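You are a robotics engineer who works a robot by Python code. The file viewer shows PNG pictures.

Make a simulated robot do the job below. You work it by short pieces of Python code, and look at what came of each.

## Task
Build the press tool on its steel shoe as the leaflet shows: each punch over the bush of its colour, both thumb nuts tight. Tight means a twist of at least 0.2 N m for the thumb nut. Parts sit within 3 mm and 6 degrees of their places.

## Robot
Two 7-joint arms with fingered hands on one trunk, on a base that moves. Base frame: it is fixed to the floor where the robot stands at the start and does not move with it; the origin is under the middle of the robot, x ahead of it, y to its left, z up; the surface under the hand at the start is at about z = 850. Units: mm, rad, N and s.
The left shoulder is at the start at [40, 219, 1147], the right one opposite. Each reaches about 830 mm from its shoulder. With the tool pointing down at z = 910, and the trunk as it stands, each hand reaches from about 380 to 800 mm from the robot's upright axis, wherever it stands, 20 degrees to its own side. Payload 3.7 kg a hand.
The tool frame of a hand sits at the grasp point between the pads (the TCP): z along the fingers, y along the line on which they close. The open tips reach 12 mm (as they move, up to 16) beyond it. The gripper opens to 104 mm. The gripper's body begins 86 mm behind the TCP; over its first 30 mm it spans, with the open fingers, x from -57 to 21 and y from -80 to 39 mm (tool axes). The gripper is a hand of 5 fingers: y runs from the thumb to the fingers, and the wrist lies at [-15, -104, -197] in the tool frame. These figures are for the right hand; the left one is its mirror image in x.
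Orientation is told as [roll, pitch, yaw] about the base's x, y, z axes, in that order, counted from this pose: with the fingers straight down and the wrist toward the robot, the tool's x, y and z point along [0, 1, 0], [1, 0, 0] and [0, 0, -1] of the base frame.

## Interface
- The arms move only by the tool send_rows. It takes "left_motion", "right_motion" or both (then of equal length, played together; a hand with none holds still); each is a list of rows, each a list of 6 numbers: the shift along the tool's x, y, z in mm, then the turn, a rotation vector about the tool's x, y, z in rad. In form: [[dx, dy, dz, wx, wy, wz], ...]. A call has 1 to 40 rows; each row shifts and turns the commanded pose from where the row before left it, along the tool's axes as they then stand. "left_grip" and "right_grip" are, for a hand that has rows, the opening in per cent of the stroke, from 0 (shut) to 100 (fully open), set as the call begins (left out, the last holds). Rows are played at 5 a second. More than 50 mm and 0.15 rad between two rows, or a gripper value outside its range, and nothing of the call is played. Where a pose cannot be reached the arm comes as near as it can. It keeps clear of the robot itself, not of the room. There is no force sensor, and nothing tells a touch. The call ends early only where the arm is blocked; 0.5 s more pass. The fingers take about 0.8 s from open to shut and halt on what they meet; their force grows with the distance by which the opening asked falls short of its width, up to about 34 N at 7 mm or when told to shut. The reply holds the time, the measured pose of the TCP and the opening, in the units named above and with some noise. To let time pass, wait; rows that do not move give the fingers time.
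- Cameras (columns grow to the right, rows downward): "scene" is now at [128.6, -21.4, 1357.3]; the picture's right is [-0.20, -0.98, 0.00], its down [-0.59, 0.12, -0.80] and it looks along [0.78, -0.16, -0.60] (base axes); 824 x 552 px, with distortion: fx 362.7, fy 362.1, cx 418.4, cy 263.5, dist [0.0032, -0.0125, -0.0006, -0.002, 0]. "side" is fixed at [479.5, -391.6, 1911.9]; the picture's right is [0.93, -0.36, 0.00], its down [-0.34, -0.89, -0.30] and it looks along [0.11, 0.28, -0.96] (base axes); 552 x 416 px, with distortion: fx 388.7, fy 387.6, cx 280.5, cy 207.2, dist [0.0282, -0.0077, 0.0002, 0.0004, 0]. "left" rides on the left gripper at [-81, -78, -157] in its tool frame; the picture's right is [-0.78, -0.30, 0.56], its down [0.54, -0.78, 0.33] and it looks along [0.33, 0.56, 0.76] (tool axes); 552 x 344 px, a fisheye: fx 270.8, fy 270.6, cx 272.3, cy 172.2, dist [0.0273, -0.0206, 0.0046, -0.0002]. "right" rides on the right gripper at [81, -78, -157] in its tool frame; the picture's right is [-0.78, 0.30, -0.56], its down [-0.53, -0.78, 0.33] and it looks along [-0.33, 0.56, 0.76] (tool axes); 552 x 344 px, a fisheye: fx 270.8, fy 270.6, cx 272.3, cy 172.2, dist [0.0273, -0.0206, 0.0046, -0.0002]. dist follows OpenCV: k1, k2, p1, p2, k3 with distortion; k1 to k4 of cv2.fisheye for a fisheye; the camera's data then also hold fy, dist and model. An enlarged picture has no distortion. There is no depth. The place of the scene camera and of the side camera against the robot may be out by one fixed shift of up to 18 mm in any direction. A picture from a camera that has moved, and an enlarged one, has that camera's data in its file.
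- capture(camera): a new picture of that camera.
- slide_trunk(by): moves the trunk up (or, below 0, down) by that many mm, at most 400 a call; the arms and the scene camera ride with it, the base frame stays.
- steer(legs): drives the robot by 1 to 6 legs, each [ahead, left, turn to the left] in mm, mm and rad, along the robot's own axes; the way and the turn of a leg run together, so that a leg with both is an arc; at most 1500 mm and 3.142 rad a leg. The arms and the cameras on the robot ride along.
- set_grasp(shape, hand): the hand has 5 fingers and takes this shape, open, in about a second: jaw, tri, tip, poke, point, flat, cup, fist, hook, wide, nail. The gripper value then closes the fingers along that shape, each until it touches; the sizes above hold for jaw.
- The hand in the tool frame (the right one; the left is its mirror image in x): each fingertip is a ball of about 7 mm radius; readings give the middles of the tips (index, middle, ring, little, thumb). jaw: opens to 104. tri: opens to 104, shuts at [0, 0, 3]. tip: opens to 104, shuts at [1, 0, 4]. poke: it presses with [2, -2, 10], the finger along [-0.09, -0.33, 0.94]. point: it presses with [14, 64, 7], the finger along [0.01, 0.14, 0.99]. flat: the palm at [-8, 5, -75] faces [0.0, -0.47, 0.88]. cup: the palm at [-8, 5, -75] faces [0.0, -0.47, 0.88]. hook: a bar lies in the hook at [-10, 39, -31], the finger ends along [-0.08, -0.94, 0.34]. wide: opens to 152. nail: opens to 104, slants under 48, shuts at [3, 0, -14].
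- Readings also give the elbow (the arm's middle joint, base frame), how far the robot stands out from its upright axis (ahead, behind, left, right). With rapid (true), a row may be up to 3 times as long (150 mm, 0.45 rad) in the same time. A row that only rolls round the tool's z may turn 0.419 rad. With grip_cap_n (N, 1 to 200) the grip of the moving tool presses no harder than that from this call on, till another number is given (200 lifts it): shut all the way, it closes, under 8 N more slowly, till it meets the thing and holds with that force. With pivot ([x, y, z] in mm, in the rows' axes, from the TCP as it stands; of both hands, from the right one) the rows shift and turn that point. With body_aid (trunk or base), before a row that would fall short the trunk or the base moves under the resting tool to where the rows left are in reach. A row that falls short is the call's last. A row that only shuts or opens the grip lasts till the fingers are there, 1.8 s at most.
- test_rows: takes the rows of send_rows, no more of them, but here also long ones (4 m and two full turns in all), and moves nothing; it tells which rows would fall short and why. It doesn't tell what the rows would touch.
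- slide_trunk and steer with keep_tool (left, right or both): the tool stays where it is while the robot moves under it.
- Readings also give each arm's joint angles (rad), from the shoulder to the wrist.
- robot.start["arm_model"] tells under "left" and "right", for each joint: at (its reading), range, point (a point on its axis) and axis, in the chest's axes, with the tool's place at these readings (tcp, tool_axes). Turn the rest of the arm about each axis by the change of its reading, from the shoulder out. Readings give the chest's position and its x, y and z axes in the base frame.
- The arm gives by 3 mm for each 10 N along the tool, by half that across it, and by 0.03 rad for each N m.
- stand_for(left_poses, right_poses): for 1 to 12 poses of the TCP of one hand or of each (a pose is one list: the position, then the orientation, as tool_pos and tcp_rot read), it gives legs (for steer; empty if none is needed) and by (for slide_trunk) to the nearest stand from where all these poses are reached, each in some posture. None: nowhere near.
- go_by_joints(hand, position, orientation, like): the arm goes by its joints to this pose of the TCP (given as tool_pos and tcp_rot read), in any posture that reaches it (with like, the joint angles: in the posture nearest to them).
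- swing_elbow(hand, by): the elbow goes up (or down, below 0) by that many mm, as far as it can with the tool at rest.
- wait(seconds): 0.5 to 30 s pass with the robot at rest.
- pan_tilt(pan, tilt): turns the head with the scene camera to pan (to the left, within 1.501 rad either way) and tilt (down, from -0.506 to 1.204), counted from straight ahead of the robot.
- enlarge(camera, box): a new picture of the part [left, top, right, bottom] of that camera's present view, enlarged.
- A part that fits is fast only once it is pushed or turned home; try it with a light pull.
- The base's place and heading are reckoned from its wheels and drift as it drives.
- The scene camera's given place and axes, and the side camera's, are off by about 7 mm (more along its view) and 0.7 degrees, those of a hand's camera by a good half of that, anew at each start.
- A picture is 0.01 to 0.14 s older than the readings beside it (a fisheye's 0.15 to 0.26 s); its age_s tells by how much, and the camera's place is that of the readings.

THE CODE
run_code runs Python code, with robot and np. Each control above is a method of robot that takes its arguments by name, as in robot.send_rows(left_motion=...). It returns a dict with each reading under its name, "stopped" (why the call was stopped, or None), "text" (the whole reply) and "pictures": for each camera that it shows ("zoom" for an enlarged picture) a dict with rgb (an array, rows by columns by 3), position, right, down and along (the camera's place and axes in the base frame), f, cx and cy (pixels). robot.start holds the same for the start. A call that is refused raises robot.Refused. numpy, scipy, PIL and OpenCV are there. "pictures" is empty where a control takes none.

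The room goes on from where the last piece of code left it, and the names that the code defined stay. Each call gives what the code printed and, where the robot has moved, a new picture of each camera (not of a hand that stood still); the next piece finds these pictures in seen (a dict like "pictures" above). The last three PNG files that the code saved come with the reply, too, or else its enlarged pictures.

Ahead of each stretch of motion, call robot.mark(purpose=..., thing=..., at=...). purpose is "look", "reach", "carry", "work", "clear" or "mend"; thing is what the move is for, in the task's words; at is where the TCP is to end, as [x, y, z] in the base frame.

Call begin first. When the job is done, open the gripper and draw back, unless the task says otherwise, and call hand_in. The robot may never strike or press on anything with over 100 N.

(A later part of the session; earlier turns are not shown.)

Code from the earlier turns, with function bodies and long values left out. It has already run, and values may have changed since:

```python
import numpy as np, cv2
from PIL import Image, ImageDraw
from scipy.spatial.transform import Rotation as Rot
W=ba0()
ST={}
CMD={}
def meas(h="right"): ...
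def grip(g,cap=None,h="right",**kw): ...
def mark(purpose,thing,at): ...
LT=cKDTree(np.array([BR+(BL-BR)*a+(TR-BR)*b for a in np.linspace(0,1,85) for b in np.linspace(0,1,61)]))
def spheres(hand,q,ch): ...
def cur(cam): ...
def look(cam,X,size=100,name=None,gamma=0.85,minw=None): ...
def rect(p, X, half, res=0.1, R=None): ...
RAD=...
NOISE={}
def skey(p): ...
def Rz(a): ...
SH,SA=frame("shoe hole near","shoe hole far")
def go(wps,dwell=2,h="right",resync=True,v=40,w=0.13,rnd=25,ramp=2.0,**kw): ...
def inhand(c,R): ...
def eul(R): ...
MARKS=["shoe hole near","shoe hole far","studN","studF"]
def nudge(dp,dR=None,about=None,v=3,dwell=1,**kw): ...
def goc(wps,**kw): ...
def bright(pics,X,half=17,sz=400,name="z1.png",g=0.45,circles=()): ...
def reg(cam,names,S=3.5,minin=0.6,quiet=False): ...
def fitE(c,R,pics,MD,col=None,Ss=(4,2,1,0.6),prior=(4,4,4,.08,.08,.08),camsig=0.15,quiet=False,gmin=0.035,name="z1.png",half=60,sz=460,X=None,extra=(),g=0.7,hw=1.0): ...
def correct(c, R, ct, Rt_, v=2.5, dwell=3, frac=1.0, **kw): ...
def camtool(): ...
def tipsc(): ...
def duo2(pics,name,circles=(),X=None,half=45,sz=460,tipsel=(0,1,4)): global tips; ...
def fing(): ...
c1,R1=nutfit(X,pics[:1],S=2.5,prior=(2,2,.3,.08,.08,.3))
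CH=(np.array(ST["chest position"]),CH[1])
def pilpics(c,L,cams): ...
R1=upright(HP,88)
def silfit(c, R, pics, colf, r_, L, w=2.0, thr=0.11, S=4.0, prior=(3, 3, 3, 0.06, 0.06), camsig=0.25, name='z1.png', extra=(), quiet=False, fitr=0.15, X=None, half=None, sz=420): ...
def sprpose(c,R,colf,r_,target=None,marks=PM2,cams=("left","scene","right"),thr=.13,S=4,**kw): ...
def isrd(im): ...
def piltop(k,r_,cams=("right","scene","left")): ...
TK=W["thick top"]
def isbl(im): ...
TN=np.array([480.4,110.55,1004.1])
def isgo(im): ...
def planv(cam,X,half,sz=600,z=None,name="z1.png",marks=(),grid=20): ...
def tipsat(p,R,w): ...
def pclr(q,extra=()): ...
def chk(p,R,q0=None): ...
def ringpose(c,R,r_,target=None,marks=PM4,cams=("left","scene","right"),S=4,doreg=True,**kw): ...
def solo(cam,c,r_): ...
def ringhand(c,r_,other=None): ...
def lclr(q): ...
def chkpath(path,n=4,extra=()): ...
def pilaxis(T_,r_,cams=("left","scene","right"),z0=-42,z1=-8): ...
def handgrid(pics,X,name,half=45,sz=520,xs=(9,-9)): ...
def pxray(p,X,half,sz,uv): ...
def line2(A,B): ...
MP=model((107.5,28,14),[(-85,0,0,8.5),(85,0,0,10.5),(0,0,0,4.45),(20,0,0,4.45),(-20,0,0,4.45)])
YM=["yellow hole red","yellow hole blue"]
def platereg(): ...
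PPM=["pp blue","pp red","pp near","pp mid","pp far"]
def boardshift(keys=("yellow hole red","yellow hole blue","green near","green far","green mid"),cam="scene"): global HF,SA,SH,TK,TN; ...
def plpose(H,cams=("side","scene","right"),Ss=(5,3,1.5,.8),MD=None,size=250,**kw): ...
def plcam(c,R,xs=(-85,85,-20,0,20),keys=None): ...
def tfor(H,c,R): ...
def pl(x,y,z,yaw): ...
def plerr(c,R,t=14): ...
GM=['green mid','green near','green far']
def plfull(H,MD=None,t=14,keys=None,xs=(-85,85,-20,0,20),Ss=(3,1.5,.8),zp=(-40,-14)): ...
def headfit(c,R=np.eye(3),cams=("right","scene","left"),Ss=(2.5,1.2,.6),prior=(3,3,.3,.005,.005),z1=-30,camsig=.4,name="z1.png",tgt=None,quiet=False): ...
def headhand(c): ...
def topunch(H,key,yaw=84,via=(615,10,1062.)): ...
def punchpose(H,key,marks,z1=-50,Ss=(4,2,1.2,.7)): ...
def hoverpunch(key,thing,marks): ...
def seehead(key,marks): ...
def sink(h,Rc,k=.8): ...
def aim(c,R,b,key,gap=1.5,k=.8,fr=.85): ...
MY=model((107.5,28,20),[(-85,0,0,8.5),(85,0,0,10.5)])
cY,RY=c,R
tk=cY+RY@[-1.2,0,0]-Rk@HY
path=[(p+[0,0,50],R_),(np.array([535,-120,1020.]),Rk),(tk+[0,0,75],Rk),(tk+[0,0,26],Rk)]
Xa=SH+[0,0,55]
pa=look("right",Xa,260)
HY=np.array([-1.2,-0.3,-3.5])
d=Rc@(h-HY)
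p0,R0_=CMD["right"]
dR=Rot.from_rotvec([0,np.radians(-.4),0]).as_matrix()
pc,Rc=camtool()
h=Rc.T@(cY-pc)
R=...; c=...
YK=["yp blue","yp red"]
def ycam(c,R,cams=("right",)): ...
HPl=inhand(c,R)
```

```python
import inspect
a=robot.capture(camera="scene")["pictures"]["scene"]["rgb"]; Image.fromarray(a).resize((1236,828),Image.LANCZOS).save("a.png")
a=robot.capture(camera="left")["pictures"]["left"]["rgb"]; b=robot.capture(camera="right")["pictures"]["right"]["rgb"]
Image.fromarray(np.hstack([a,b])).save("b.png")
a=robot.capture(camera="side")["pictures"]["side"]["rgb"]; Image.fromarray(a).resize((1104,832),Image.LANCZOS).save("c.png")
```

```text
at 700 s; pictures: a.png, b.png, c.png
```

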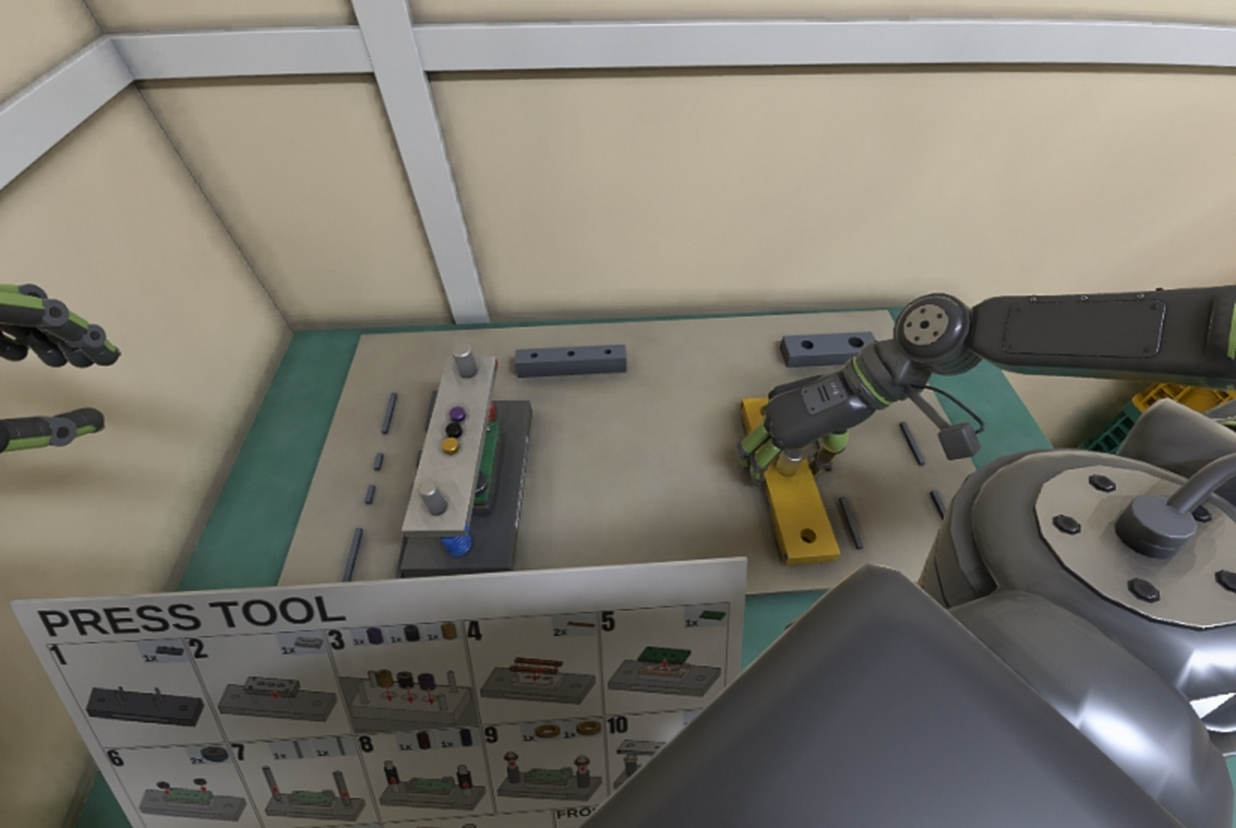

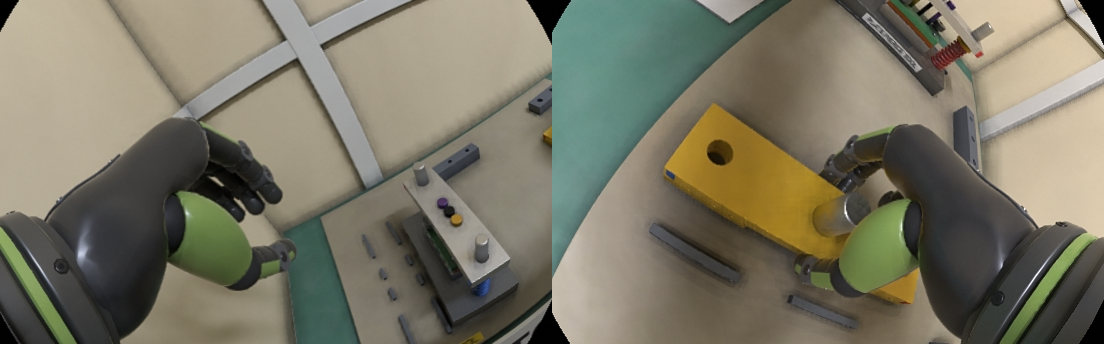

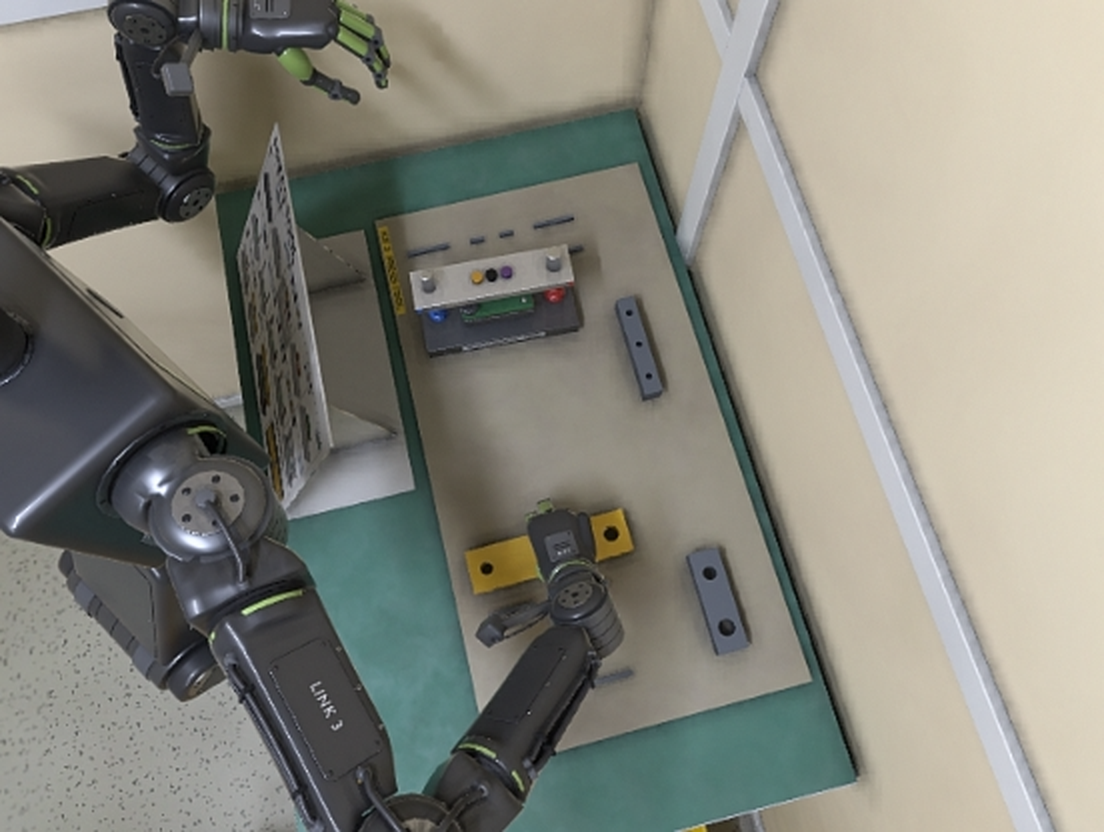

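```python
print(GM, YM, YK, PPM, MARKS)
for k in W: print(k, np.round(W[k],1), RAD.get(k))
print(meas(), CMD["right"])
```

```text
['green mid', 'green near', 'green far'] ['yellow hole red', 'yellow hole blue'] ['yp blue', 'yp red'] ['pp blue', 'pp red', 'pp near', 'pp mid', 'pp far'] ['shoe hole near', 'shoe hole far', 'studN', 'studF']
shoe hole far [647.1  82.8 884.2] 10.4
shoe corner far-left [677.3 135.4 883.6] None
shoe corner far-right [658.4  27.5 884.7] None
stud far-left top [599.5 112.  933.6] None
dowel far-right top [593.6  74.5 923.9] None
dowel near-left top [525.  124.6 924.3] None
stud near-right top [518.8  87.2 933.2] None
ring small top [631.1 261.  870.8] None
strip1 hole a [730.3 210.9 867.2] 3.6
strip1 hole b [795.8 172.4 867.2] 3.6
red spring top [720.  115.1 919.6] None
green mid hole [792.   79.7 869.2] 4.6
black punch [735.  12. 923.] 7.2
purple punch [729.4 -37.6 923. ] 7.2
gold punch [723.4 -87.4 923.1] 7.2
purple bush [761.1 -53.8 877.2] 6.4
die mid [ 662.4 -123.7  877.2] 7.35
gold bush [ 680.  -265.   877.2] 6.4
black bush [ 666.6 -482.7  877.2] None
pillar thin [ 688.9 -362.1  998.8] None
pillar thick [ 680.9 -431.6  999.1] None
pplate hole blue [ 751.5 -310.5  873. ] 8.45
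strip2 a [ 613.1 -375.2  867.3] 3.6
strip2 b [ 617.5 -451.1  867.3] 3.6
blue spring [ 559.5 -382.2  918.5] None
yellow hole red [ 590.2 -271.   879.3] 10.45
shoe hole near [479.7 112.5 884.3] 8.45
ring big top [521.8 268.1 870.8] None
die h1 [672.8 -82.7 877.2] 3.65
die h2 [ 689.  -156.9  877.3] 3.65
die h3 [ 651.9 -164.9  877.2] 3.65
die h4 [635.8 -90.7 877.2] 3.65
yellow hole blue [ 421.1 -253.5  879.3] 8.5
shank top [ 505.6 -262.6  913.9] 10.9
nut1 [ 520.  -344.3  875.2] None
nut2 [ 415.2 -469.7  876. ] None
mat far-left [850.9 263.4 858. ] None
table far-left [889.6 373.7 846.3] None
olddie mid [ 704.  -191.5  877.2] None
olddie h1 [ 712.4 -149.8  877.2] None
olddie h2 [ 732.2 -223.2  877.2] None
olddie h3 [ 695.5 -233.1  877.2] None
olddie h4 [ 675.7 -159.7  877.2] None
middie mid [ 662.4 -123.7  877.2] None
middie h1 [672.8 -82.7 877.2] None
middie h2 [ 689.  -156.9  877.3] None
middie h3 [ 651.9 -164.9  877.2] None
middie h4 [635.8 -90.7 877.2] None
studF [604.2 109.7 933. ] 2.03
dowelF [597.5  72.3 924.1] 2.15
dowelN [529.3 123.  924.1] 2.15
studN [522.7  85.6 933. ] 2.03
hole gold [543.3 101.9 902.3] 7.35
hole black [563.   98.4 902.3] 7.35
hole purple [582.7  94.9 902.3] 7.35
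gold top [543.6 102.1 902.4] 3.3
green a [793.5  59.8 869.2] None
green mid [563.3  97.9 920.1] 4.6
green near [543.6 101.3 920.1] 4.6
green far [583.   94.5 920.2] 4.6
nutF [604.  109.8 935.4] None
nutN [522.5  85.7 935.4] None
thin top [ 480.3  112.7 1003.6] 6.45
thick top [ 647.1   82.8 1004. ] 8.45
pp blue [480.4 112.5 967.8] 8.5
pp red [647.8  82.8 968. ] 10.5
pp near [544.4 101.1 967.9] 4.45
pp mid [564.1  97.6 967.9] 4.45
pp far [583.8  94.1 967.9] 4.45
stand hole a [ 689.2 -365.9  883.3] 8.8
stand hole b [ 680.7 -435.1  883.3] 10.8
tmp [729.5 -37.9 982.1] 7.2
gold head [544.7 100.4 975.6] 7.2
purple head [584.3  93.8 976. ] 7.2
yp blue [ 421.1 -253.5  879.2] 8.5
yp red [ 590.2 -271.1  879.2] 10.5
(array([ 506.4, -264. ,  875.7]), array([[-1. ,  0.1,  0. ],
       [ 0.1,  1. ,  0. ],
       [-0. ,  0. , -1. ]])) (array([ 504.44, -263.86,  876.33]), array([[-0.99,  0.1 ,  0.01],
       [ 0.1 ,  0.99, -0.  ],
       [-0.01,  0.  , -1.  ]]))
at 700 s; pictures: none, as the robot has not moved
```

```python
TM=["thin top","thick top","gold head","purple head"]
reg("scene",TM+["stand hole a","stand hole b","yellow hole blue"])
reg("scene",TM)
reg("left",TM)
reg("side",TM+YM)
print(pilaxis(TN,8.0,cams=("left","scene"),z0=-32,z1=-6), pilaxis(TK,10.0,cams=("left","scene"),z0=-32,z1=-6))
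pics=[look(c_,TN,60) for c_ in ("scene","left")]
bright(pics,TN,half=22,name="z1.png",circles=[(TN,6.45),(TN+[0,0,-1.55],8.0)])
pics=[look(c_,TK,60) for c_ in ("scene","left")]
bright(pics,TK,half=22,name="z2.png",circles=[(TK,8.45),(TK+[0,0,-1.55],10.0)])
```

```text
reg scene [ 0.2  0.2  0.3  0.8 -0.2  1.5] thin top:0.06 stand hole a:0.26 stand hole b:0.16 yellow hole blue:0.05 thick top:0.47 gold head:0.62 purple head:0.10
reg scene [-0.1 -0.2 -0.2  1.   0.3 -1.5] thin top:0.14 thick top:0.22 gold head:0.59 purple head:0.15
reg left [-0.4 -0.9  0.6  0.7 -0.8  0.9] thin top:0.08 gold head:0.26 thick top:0.06 purple head:0.62
reg side [ 0.1 -0.  -0.5  0.5  0.8  1.2] thin top:0.36 thick top:0.89 yellow hole red:0.11 yellow hole blue:0.11 gold head:0.56 purple head:0.45
  pillar [ 479.85  113.46 1003.6 ]
  pillar [ 647.5    82.63 1004.  ]
[ 479.85  113.46 1003.6 ] [ 647.5    82.63 1004.  ]
at 700 s; pictures: z1.png, z2.png
```

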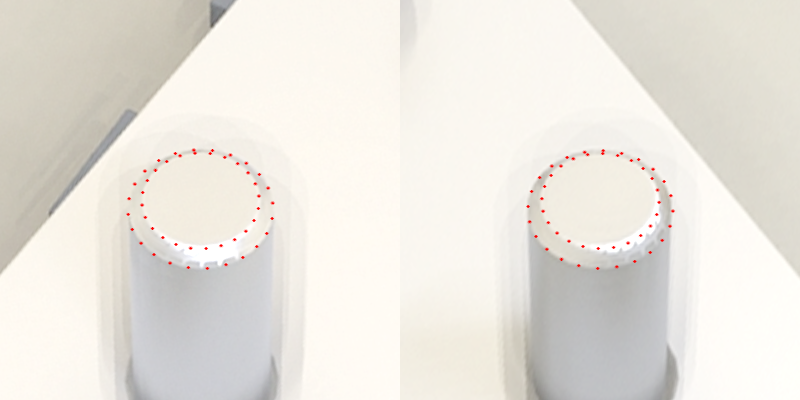

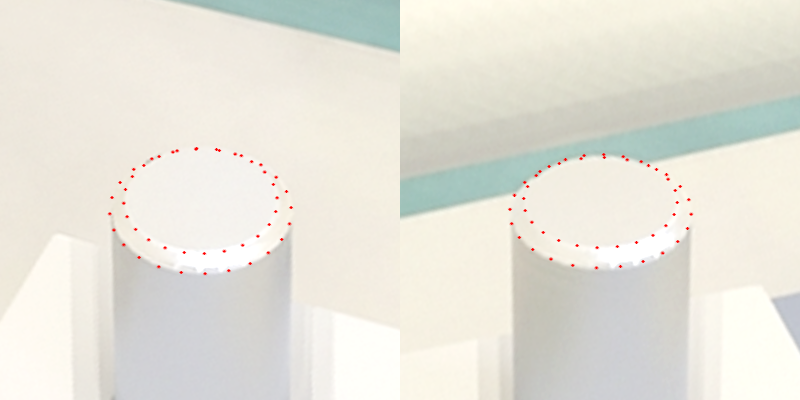

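```python
mark("carry","yellow top plate",[563.7,97.8,984])
p0,R0_=CMD["right"]
goc([(p0+[0,0,16],R0_)],v=4,ramp=2,dwell=1)
print(meas(), ST.get("right_grip"), {k:v for k,v in ST.items() if 'open' in k or 'grip' in k})
reg("scene",TM+["stand hole a","stand hole b"]); NOISE.pop(skey(cur("right")),None)
c,R,H2=plpose(HPl,cams=("right","scene","side"),Ss=(4,2,1,.7),MD=MY,camsig=np.array([.8,.2,.4]))
ycam(c,R)
```

```text
right t 701.6 pos [ 506.8 -265.3  891.8] rpy [-0.11 -0.11 84.17] err [ 2.36 -1.44 -0.53] [0.1  0.27 0.08] w 45.3 elb [290.3, -493.2, 1243.5] q [ 1.34  1.93 -1.91  2.02  2.14 -0.74 -1.37]
(array([ 506.8, -265.3,  891.8]), array([[-0.99,  0.1 ,  0.  ],
       [ 0.1 ,  0.99,  0.  ],
       [-0.  ,  0.  , -1.  ]])) None {'left_grip_width': 27.9, 'right_grip_width': 45.3}
reg scene [ 0.4 -0.1  0.1  0.3 -0.5  1. ] stand hole a:0.13 thin top:0.06 thick top:0.44 gold head:0.62 purple head:0.08 stand hole b:0.16
fitE c [ 505.4  -263.27  896.27] rpy [ 0.92 -0.45 -6.09] sd [0.23 0.2  0.35] [0.13 0.05 0.02] inl ['299/340', '215/251', '151/213'] cam [-0.7 -0.1  0.4  0.   0.1  0.1  0.1 -0.3 -0.3]
in hand [ 1.58  1.88 -4.47] [-0.81 -0.34  0.25]
reg right [-0.8 -0.4 -0.6  0.1 -0.3  1.5] yp blue:0.04 shank top:0.04
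Traceback (most recent call last):
  File "code349", line 8, in <module>
    ycam(c,R)
    ~~~~^^^^^
  File "code343", line 9, in ycam
    pc,Rc=camtool(); print("  plate in hand (cam)",Rc.T@(c-pc),eul(Rc.T@R@np.diag([-1,1,-1.])))
          ~~~~~~~^^
  File "code174", line 6, in camtool
    R_=meas()[1]; p_=np.array(b["position"],float)-R_@TM
                                                   ~~^~~
numpy._core._exceptions._UFuncNoLoopError: ufunc 'matmul' did not contain a loop with signature matching types (dtype('float64'), dtype('<U11')) -> None
at 702 s; pictures: scene, right, side, z1.png
```

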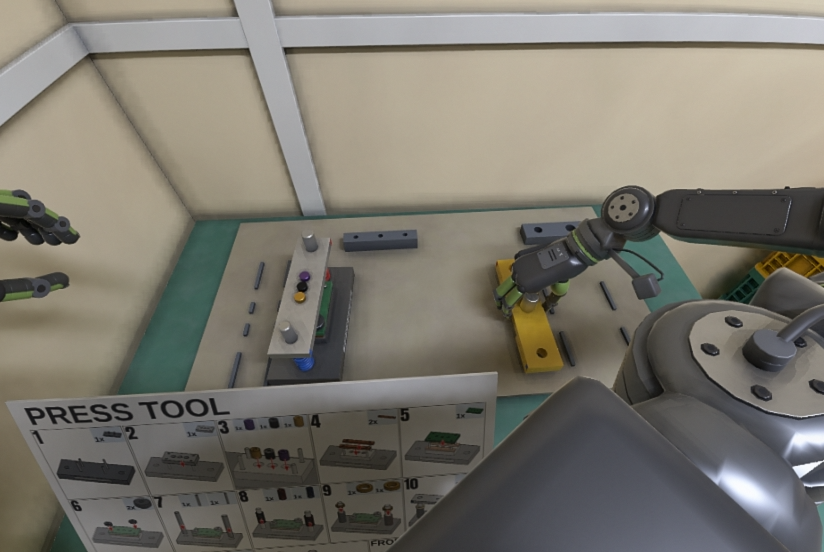

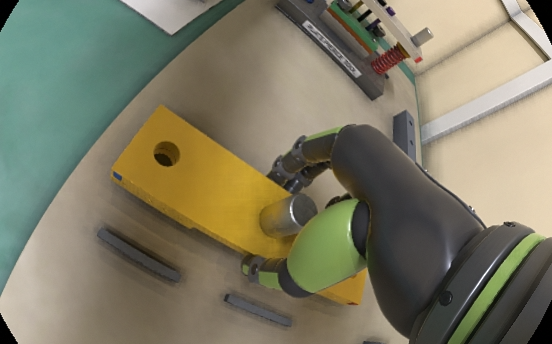

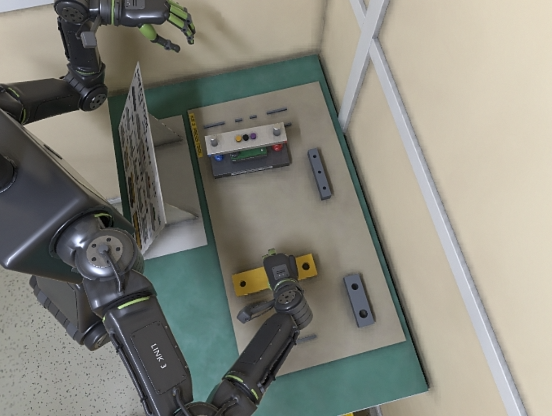

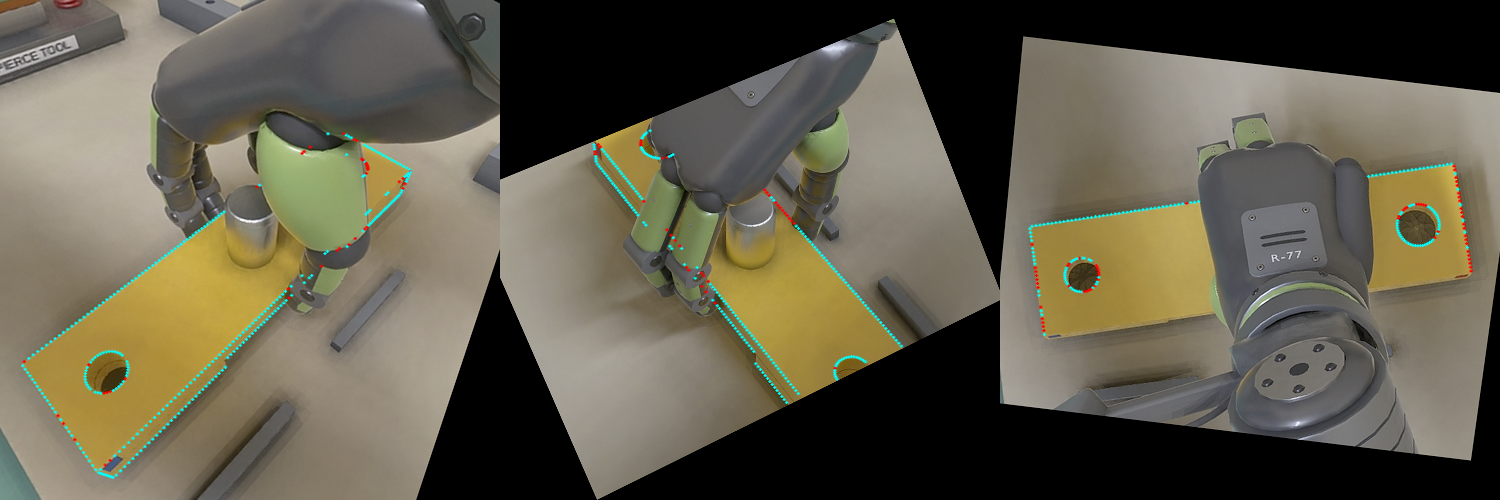

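```python
TM=np.array([81,-78,-157.])
ycam(c,R)
HPl=H2
print(LT)
CT=(TK+TN)/2; aT=np.degrees(np.arctan2(*(TK-TN)[1::-1])); print(CT,aT)
path=[pl(520,-245,975,-6.5),pl(548,-110,1055,-8.5),pl(562,60,1056,aT),pl(CT[0],CT[1],1038,aT)]
chkpath(path)
```

```text
reg right [-0.8 -0.4 -0.7  0.1 -0.3  1.7] yp blue:0.04 shank top:0.04
  plate in hand (cam) [-0.14 -0.2  -5.1 ] [-0.78 -0.41  0.19]
<scipy.spatial._ckdtree.cKDTree object at 0x7f2d214a1310>
[ 563.72   97.77 1003.8 ] -10.166955943345721
[ 521. -247.  971.] leaflet,wall,thin,thick,..,left,ik [108. 203. 271. 252. 328.  -0.] [ 1.36  1.95 -1.67  2.08  2.09 -0.93 -1.13]
[ 549. -112. 1051.] leaflet,wall,thin,thick,..,left,ik [108. 196. 160. 124. 305.  -0.] [ 1.46  1.61 -1.41  2.19  1.86 -1.02 -0.44]
[ 563.   58. 1052.] leaflet,wall,thin,thick,..,left,ik [103. 199.  80.  41. 154.  -0.] [ 1.51  1.04 -1.45  2.05  1.52 -1.02  0.09]
[ 565.   96. 1034.] leaflet,wall,thin,thick,..,left,ik [ 98. 193.  79.  44. 134.  -0.] [ 1.48  0.91 -1.48  1.98  1.44 -0.99  0.16]
at 702 s; pictures: 4346_zoom.png, 4347_zoom.png, 4348_zoom.png
```

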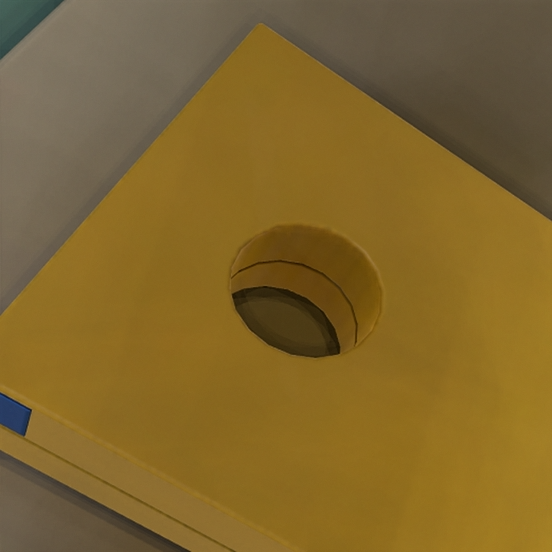

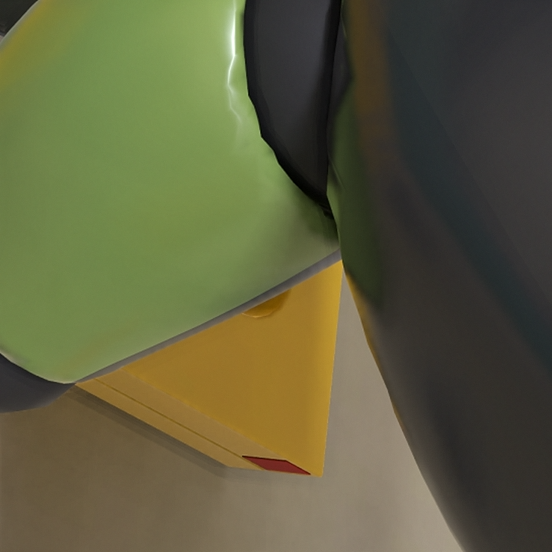

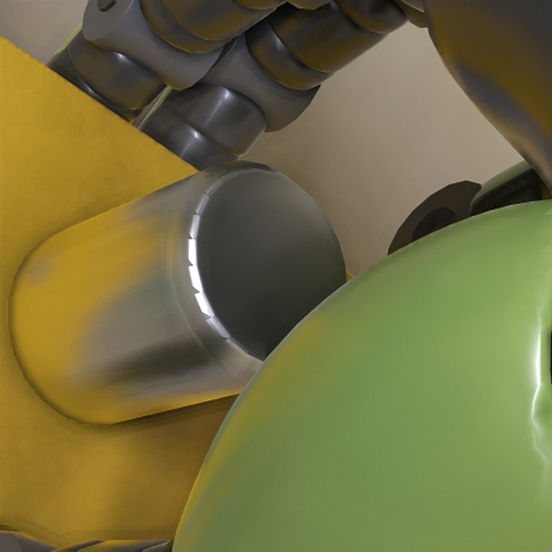

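```python
print(np.ptp(MY[0],axis=0))
print([k for k in ST if 'tip' in k or 'fing' in k])
tp=np.array(tipsc()); print(((tp-c)@R).round(1))
pics=[look("right",tp[4],60),look("scene",tp[4],60),look("side",tp[4],60)]
bright([p for p in pics if p is not None],tp[4],half=28,name="z1.png",g=0.6,circles=[])
pics=[look("right",tp[0],60),look("scene",(tp[0]+tp[1])/2,60),look("left",tp[0],60)]
bright([p for p in pics if p is not None],(tp[0]+tp[1])/2,half=32,name="z2.png",g=0.6)
```

```text
[215.  56.  20.]
['left_fingertips', 'right_fingertips']
[[ -8.8  33.   -9.3]
 [  7.1  32.5  -9.6]
 [ 25.2  -4.2  59.2]
 [ 37.6  -3.4  65.3]
 [  0.1 -32.2  -7.6]]
at 702 s; pictures: z1.png, z2.png
```

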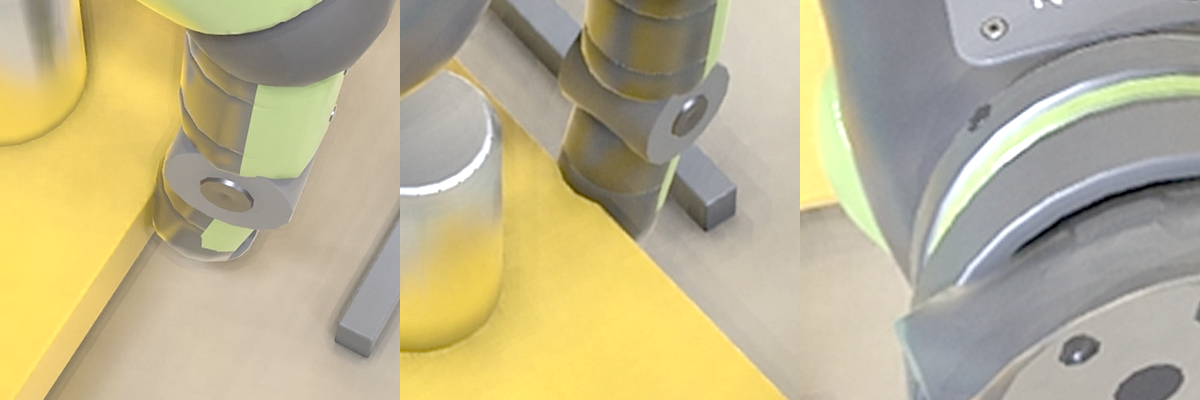

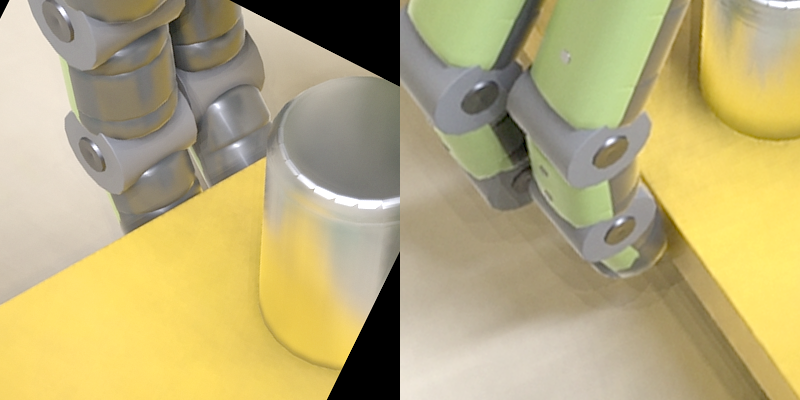

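```python
path=[pl(520,-245,975,-6.5),pl(548,-110,1055,-8.5),pl(562,60,1057,aT),pl(CT[0],CT[1],1038,aT)]
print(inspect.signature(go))
goc(path,v=24,rnd=45,ramp=4,dwell=2)
fing()
def yfull(H,Ss=(3,1.5,.8),smarks=None):
    reg("scene",smarks or ["stand hole a","stand hole b","thin top"]); NOISE.pop(skey(cur("left")),None); NOISE.pop(skey(cur("right")),None)
    c,R,H2=plpose(H,cams=("left","scene","right"),camsig=np.array([.9,.2,.8]),MD=MY,Ss=Ss)
    ycam(c,R,cams=("right","left"))
    return c,R,H2
c,R,H2=yfull(HPl,Ss=(4,2,1,.7),smarks=["stand hole a","stand hole b"])
plerr(c,R,t=20)
```

```text
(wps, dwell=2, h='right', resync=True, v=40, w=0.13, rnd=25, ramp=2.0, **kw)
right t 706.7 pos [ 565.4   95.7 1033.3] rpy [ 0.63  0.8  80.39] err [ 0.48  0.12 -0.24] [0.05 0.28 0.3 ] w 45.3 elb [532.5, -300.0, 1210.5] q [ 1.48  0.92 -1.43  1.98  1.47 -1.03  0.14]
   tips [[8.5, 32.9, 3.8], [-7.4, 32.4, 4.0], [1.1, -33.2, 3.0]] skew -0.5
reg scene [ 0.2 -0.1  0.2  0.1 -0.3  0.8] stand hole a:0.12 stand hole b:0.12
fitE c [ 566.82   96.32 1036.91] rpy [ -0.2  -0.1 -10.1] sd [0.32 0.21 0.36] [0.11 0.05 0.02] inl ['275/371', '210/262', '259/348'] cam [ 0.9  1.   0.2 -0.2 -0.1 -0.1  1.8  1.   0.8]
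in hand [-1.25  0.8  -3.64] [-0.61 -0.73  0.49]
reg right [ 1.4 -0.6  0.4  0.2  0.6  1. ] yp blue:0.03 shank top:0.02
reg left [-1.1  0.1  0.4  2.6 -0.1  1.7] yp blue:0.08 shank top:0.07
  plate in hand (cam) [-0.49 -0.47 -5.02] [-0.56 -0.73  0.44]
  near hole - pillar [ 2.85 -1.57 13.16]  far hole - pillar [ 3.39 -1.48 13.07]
at 707 s; pictures: scene, right, side, z1.png
```

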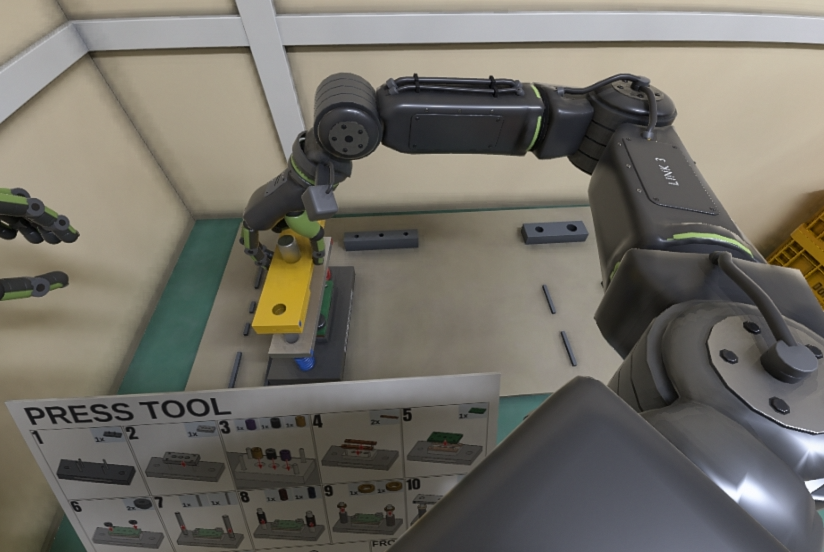

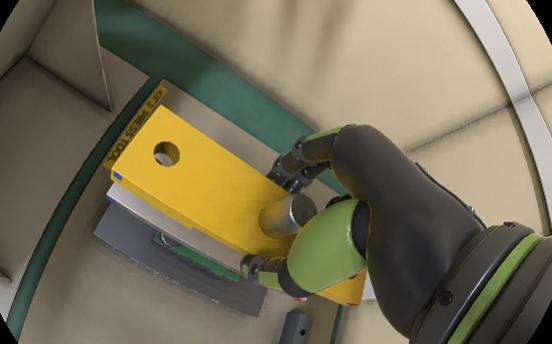

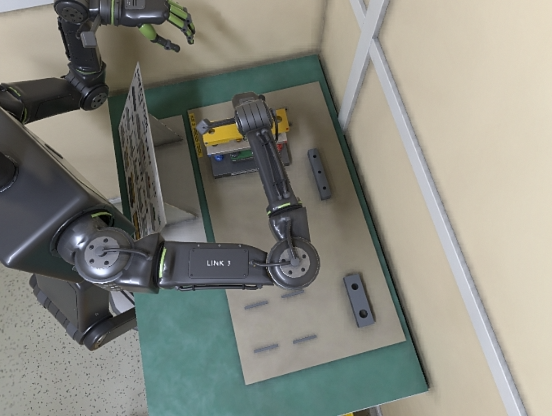

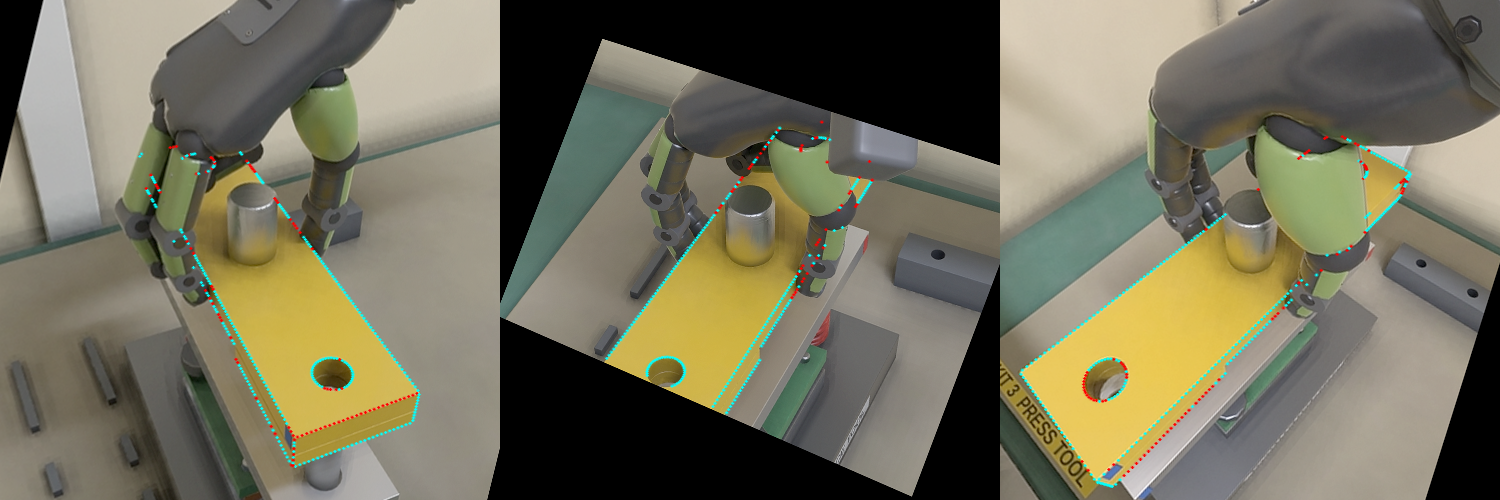

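```python
HPl=H2
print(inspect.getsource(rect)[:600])
def yfit(c,R,Ss=(2,1,.7),camsig=(.9,.2,.8),cams=("left","scene","right"),size=300):
    pics=[look(cam,c+R@[-20,0,-10],size) for cam in cams]
    return fitE(c,R,pics,MY,None,Ss=Ss,half=135,sz=520,camsig=np.array(camsig),X=c+R@[-20,0,-10])
NOISE.pop(skey(cur("left")),None); NOISE.pop(skey(cur("right")),None)
c1,R1=yfit(c+[-1,0,0],R,Ss=(2.5,1.5,.8))
plerr(c1,R1,t=20)
pics=[look(cam,TN+[0,0,0],130) for cam in ("left","scene","right")]
bright(pics,TN+[0,0,5],half=50,sz=500,name="z2.png",g=0.7,circles=[(TN,6.45),(TN+[0,0,-35.7],8.5),(c1+R1@[-85,0,0],8.5)])
```

```text
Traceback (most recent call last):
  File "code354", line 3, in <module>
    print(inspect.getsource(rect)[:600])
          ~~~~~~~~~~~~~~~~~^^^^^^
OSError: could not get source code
at 707 s; pictures: none, as the robot has not moved
```

```python
def yfit(c,R,Ss=(2,1,.7),camsig=(.9,.2,.8),cams=("left","scene","right"),size=300):
    pics=[look(cam,c+R@[-20,0,-10],size) for cam in cams]
    return fitE(c,R,pics,MY,None,Ss=Ss,half=135,sz=520,camsig=np.array(camsig),X=c+R@[-20,0,-10])
NOISE.pop(skey(cur("left")),None); NOISE.pop(skey(cur("right")),None)
c1,R1=yfit(c+[-1,0,0],R,Ss=(2.5,1.5,.8))
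plerr(c1,R1,t=20)
pics=[look(cam,TN+[0,0,0],130) for cam in ("left","scene","right")]
bright(pics,TN+[0,0,5],half=50,sz=500,name="z2.png",g=0.7,circles=[(TN,6.45),(TN+[0,0,-35.7],8.5),(c1+R1@[-85,0,0],8.5)])
```

```text
fitE c [ 566.41   96.28 1037.27] rpy [ -0.32  -0.04 -10.08] sd [0.29 0.21 0.36] [0.12 0.06 0.03] inl ['159/281', '288/374', '233/335'] cam [ 1.3  0.6  0.2 -0.2 -0.1 -0.1  1.5  1.1  0.7]
  near hole - pillar [ 2.41 -1.68 13.61]  far hole - pillar [ 2.96 -1.52 13.33]
at 707 s; pictures: z1.png, z2.png
```

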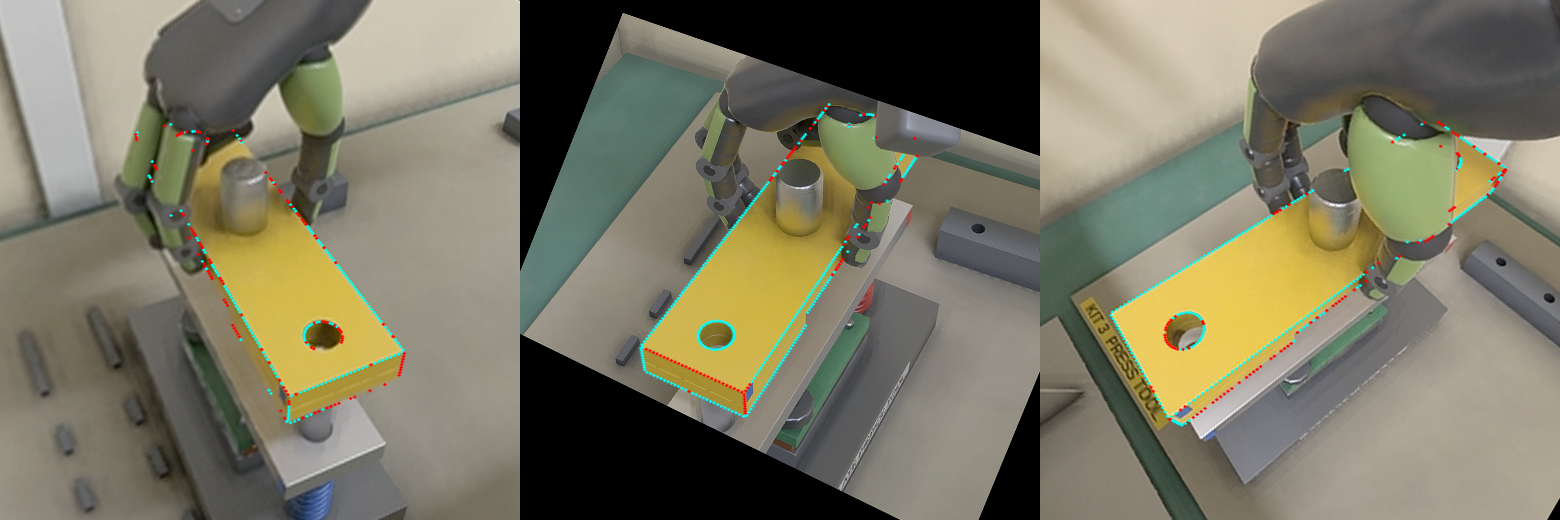

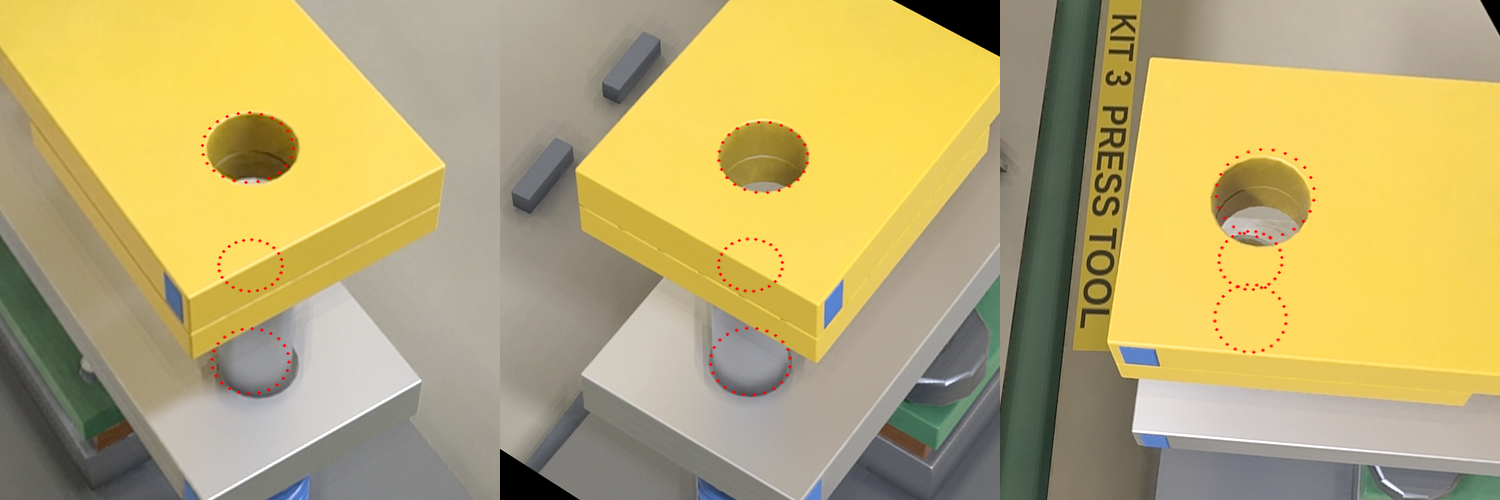

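```python
src=inspect.getsource(fitE)
src=src.replace("def fitE(","def fitE2(").replace("hw=1.0):","hw=1.0,vis=None,cam0=None):")
src=src.replace("x=np.zeros(6+3*len(pics));","x=np.zeros(6+3*len(pics)); cam0=np.zeros(3*len(pics)) if cam0 is None else cam0; x[6:]=cam0;")
src=src.replace("idx=np.where(ok)[0];","ok=ok&(vis(Xw,o) if vis else True); idx=np.where(ok)[0];")
src=src.replace("x[6:]/np.repeat","(x[6:]-cam0)/np.repeat").replace("    return c,R\n","    return c,R,x[6:].copy()\n")
exec(src)
def hidden_by_box(cb,Rb,lo,hi):
    def vis(Xw,o):
        a=(Xw-cb)@Rb; d=(o-cb)@Rb-a; t1=(np.array(lo)-a)/d; t2=(np.array(hi)-a)/d
        tn=np.minimum(t1,t2).max(1); tf=np.maximum(t1,t2).min(1); return ~((tf>tn)&(tf>0))
    return vis
def hand_vis(Xw,o):
    Sx,r_,t_,R_=spheres("right",np.array(ST["right_joint angles"]),CH); keep=np.linalg.norm(Sx-meas()[0],axis=1)<170
    ok=np.ones(len(Xw),bool); d=o-Xw; L=np.linalg.norm(d,axis=1); d=d/L[:,None]
    if np.linalg.norm(o-meas()[0])<230: keep=np.linalg.norm(Sx-meas()[0],axis=1)<110
    for s_,rr_ in zip(Sx[keep],r_[keep]):
        tt=((s_-Xw)*d).sum(1); dist=np.linalg.norm(Xw+d*tt[:,None]-s_,axis=1); ok&=~((dist<rr_*0.8)&(tt>0)&(tt<L))
    return ok
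cPP=(W["pp blue"]+W["pp red"])/2; RPP=Rz(np.arctan2(*(W["pp red"]-W["pp blue"])[1::-1])); print(cPP,eul(RPP),np.ptp(MP[0],axis=0))
def yrel(c,R,cams=("left","scene","right"),Ss=(2,1,.7),size=230):
    for cam in cams: NOISE.pop(skey(cur(cam)),None)
    X=c+R@[-35,0,-25]; pics=[look(cam,X,size) for cam in cams]+[look(cam,c+R@[-85,0,-30],120) for cam in cams[:2]]
    vb=hidden_by_box(c,R,[-109.5,-30,-22],[109.5,30,2]); vis=lambda Xw,o: vb(Xw,o)&hand_vis(Xw,o)
    cp,Rp,cm=fitE2(cPP,RPP,pics,MP,None,Ss=(3,)+Ss,prior=(.1,.1,.1,.003,.003,.003),camsig=2.0,half=125,sz=330,vis=vis,name="z2.png",X=X)
    c2,R2,cm2=fitE2(c,R,pics,MY,None,Ss=(3,)+Ss,camsig=.2,cam0=cm,half=125,sz=330,vis=hand_vis,X=X)
    a,b=plerr(c2,R2,t=20); return c2,R2
c2,R2=yrel(c,R)
```

```text
[564.11  97.63 967.91] [  0.     0.   -10.05] [215.  56.  14.]
fitE c [564.1   97.63 967.91] rpy [  0.25  -0.01 -10.02] sd [0.1 0.1 0.1] [0.1  0.07 0.02] inl ['222/266', '193/196', '154/165', '208/218', '242/245'] cam [ 2.5 -0.  -0.4 -0.1 -0.2  0.3  0.9  1.2  0.8  2.3  0.2  0.1  0.6 -0.5  0.7]
fitE c [ 567.13   96.1  1037.11] rpy [ -0.07  -0.14 -10.1 ] sd [0.12 0.1  0.14] [0.09 0.05 0.03] inl ['223/299', '260/318', '197/282', '219/272', '213/237'] cam [ 2.2  0.3 -0.5  0.2 -0.5  0.5  1.5  0.9  0.9  1.9  0.5 -0.1  0.3 -0.6  0.7]
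  near hole - pillar [ 3.18 -1.75 13.31]  far hole - pillar [ 3.72 -1.65 13.31]
at 707 s; pictures: z2.png, z1.png
```

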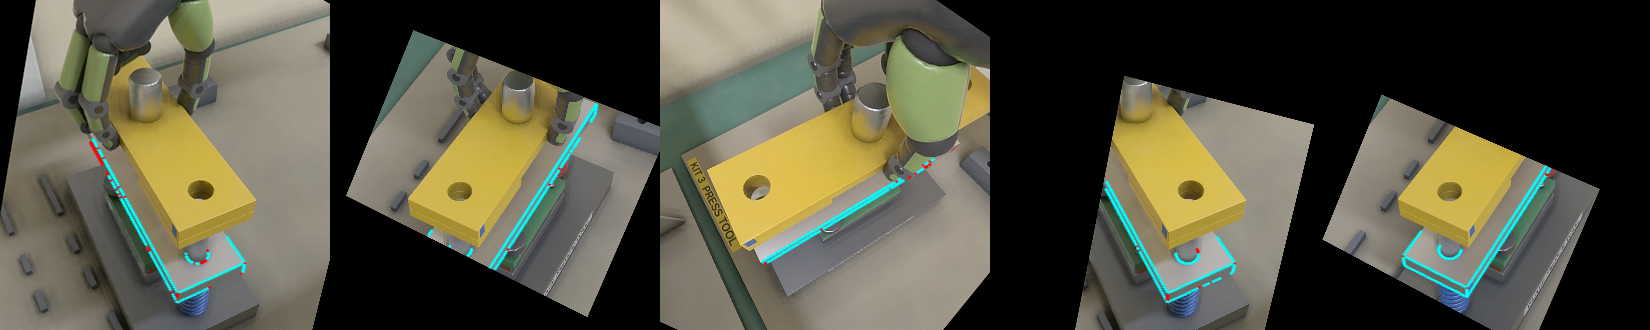

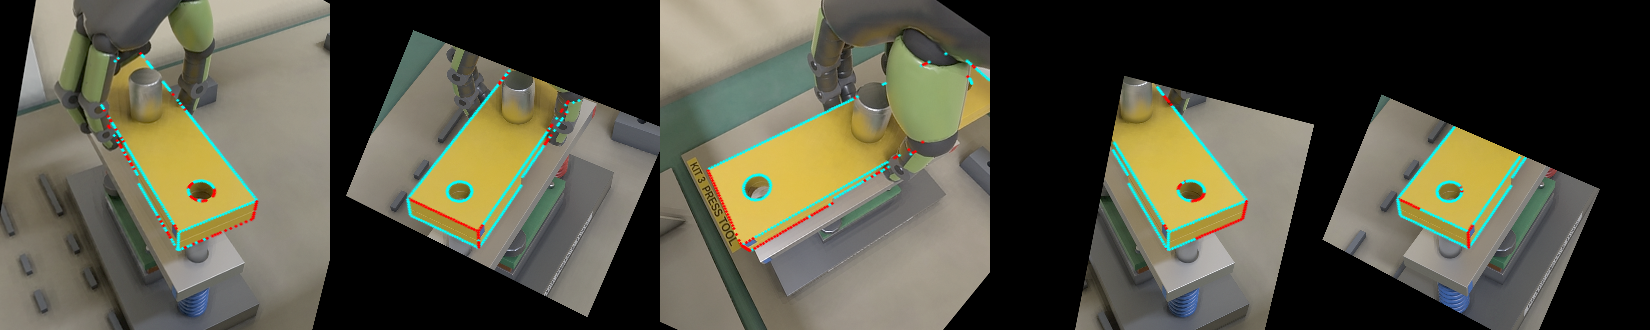

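```python
CTY=np.array([563.95,97.7]); RTY=Rz(np.radians(-10.1))
correct(c2,R2,np.r_[CTY,1027.2],RTY,v=3.5,dwell=2)
fing()
c2,R2=yrel(np.r_[CTY,1027.2],RTY)
```

```text
right t 708.2 pos [ 563.    96.  1023.2] rpy [ 0.52  0.8  80.39] err [ 1.27 -1.18 -0.44] [-0.06  0.05  0.3 ] w 45.2 elb [531.0, -302.2, 1204.2] q [ 1.46  0.91 -1.44  1.99  1.44 -1.01  0.16]
   tips [[8.1, 33.3, 4.1], [-7.4, 32.4, 4.0], [0.2, -32.5, 3.1]] skew 0.1
fitE c [564.09  97.63 967.91] rpy [  0.22  -0.01 -10.03] sd [0.1 0.1 0.1] [0.1  0.08 0.03] inl ['190/224', '198/199', '144/162', '190/197', '209/216'] cam [ 2.4  0.1  0.   0.4 -0.3  0.4  1.8  1.2  0.6  2.3  0.1  0.1  0.5 -0.5  0.8]
fitE c [ 564.53   97.79 1027.23] rpy [-0.   -0.22 -9.31] sd [0.11 0.1  0.15] [0.09 0.06 0.03] inl ['236/307', '264/320', '221/290', '232/270', '213/237'] cam [ 2.4  0.3 -0.   0.6 -0.6  0.6  1.6  1.2  0.5  2.2  0.4  0.1  0.5 -0.7  0.8]
  near hole - pillar [ 0.42 -1.2   3.3 ]  far hole - pillar [1.35 1.22 3.56]
at 708 s; pictures: scene, right, side, z2.png, z1.png
```

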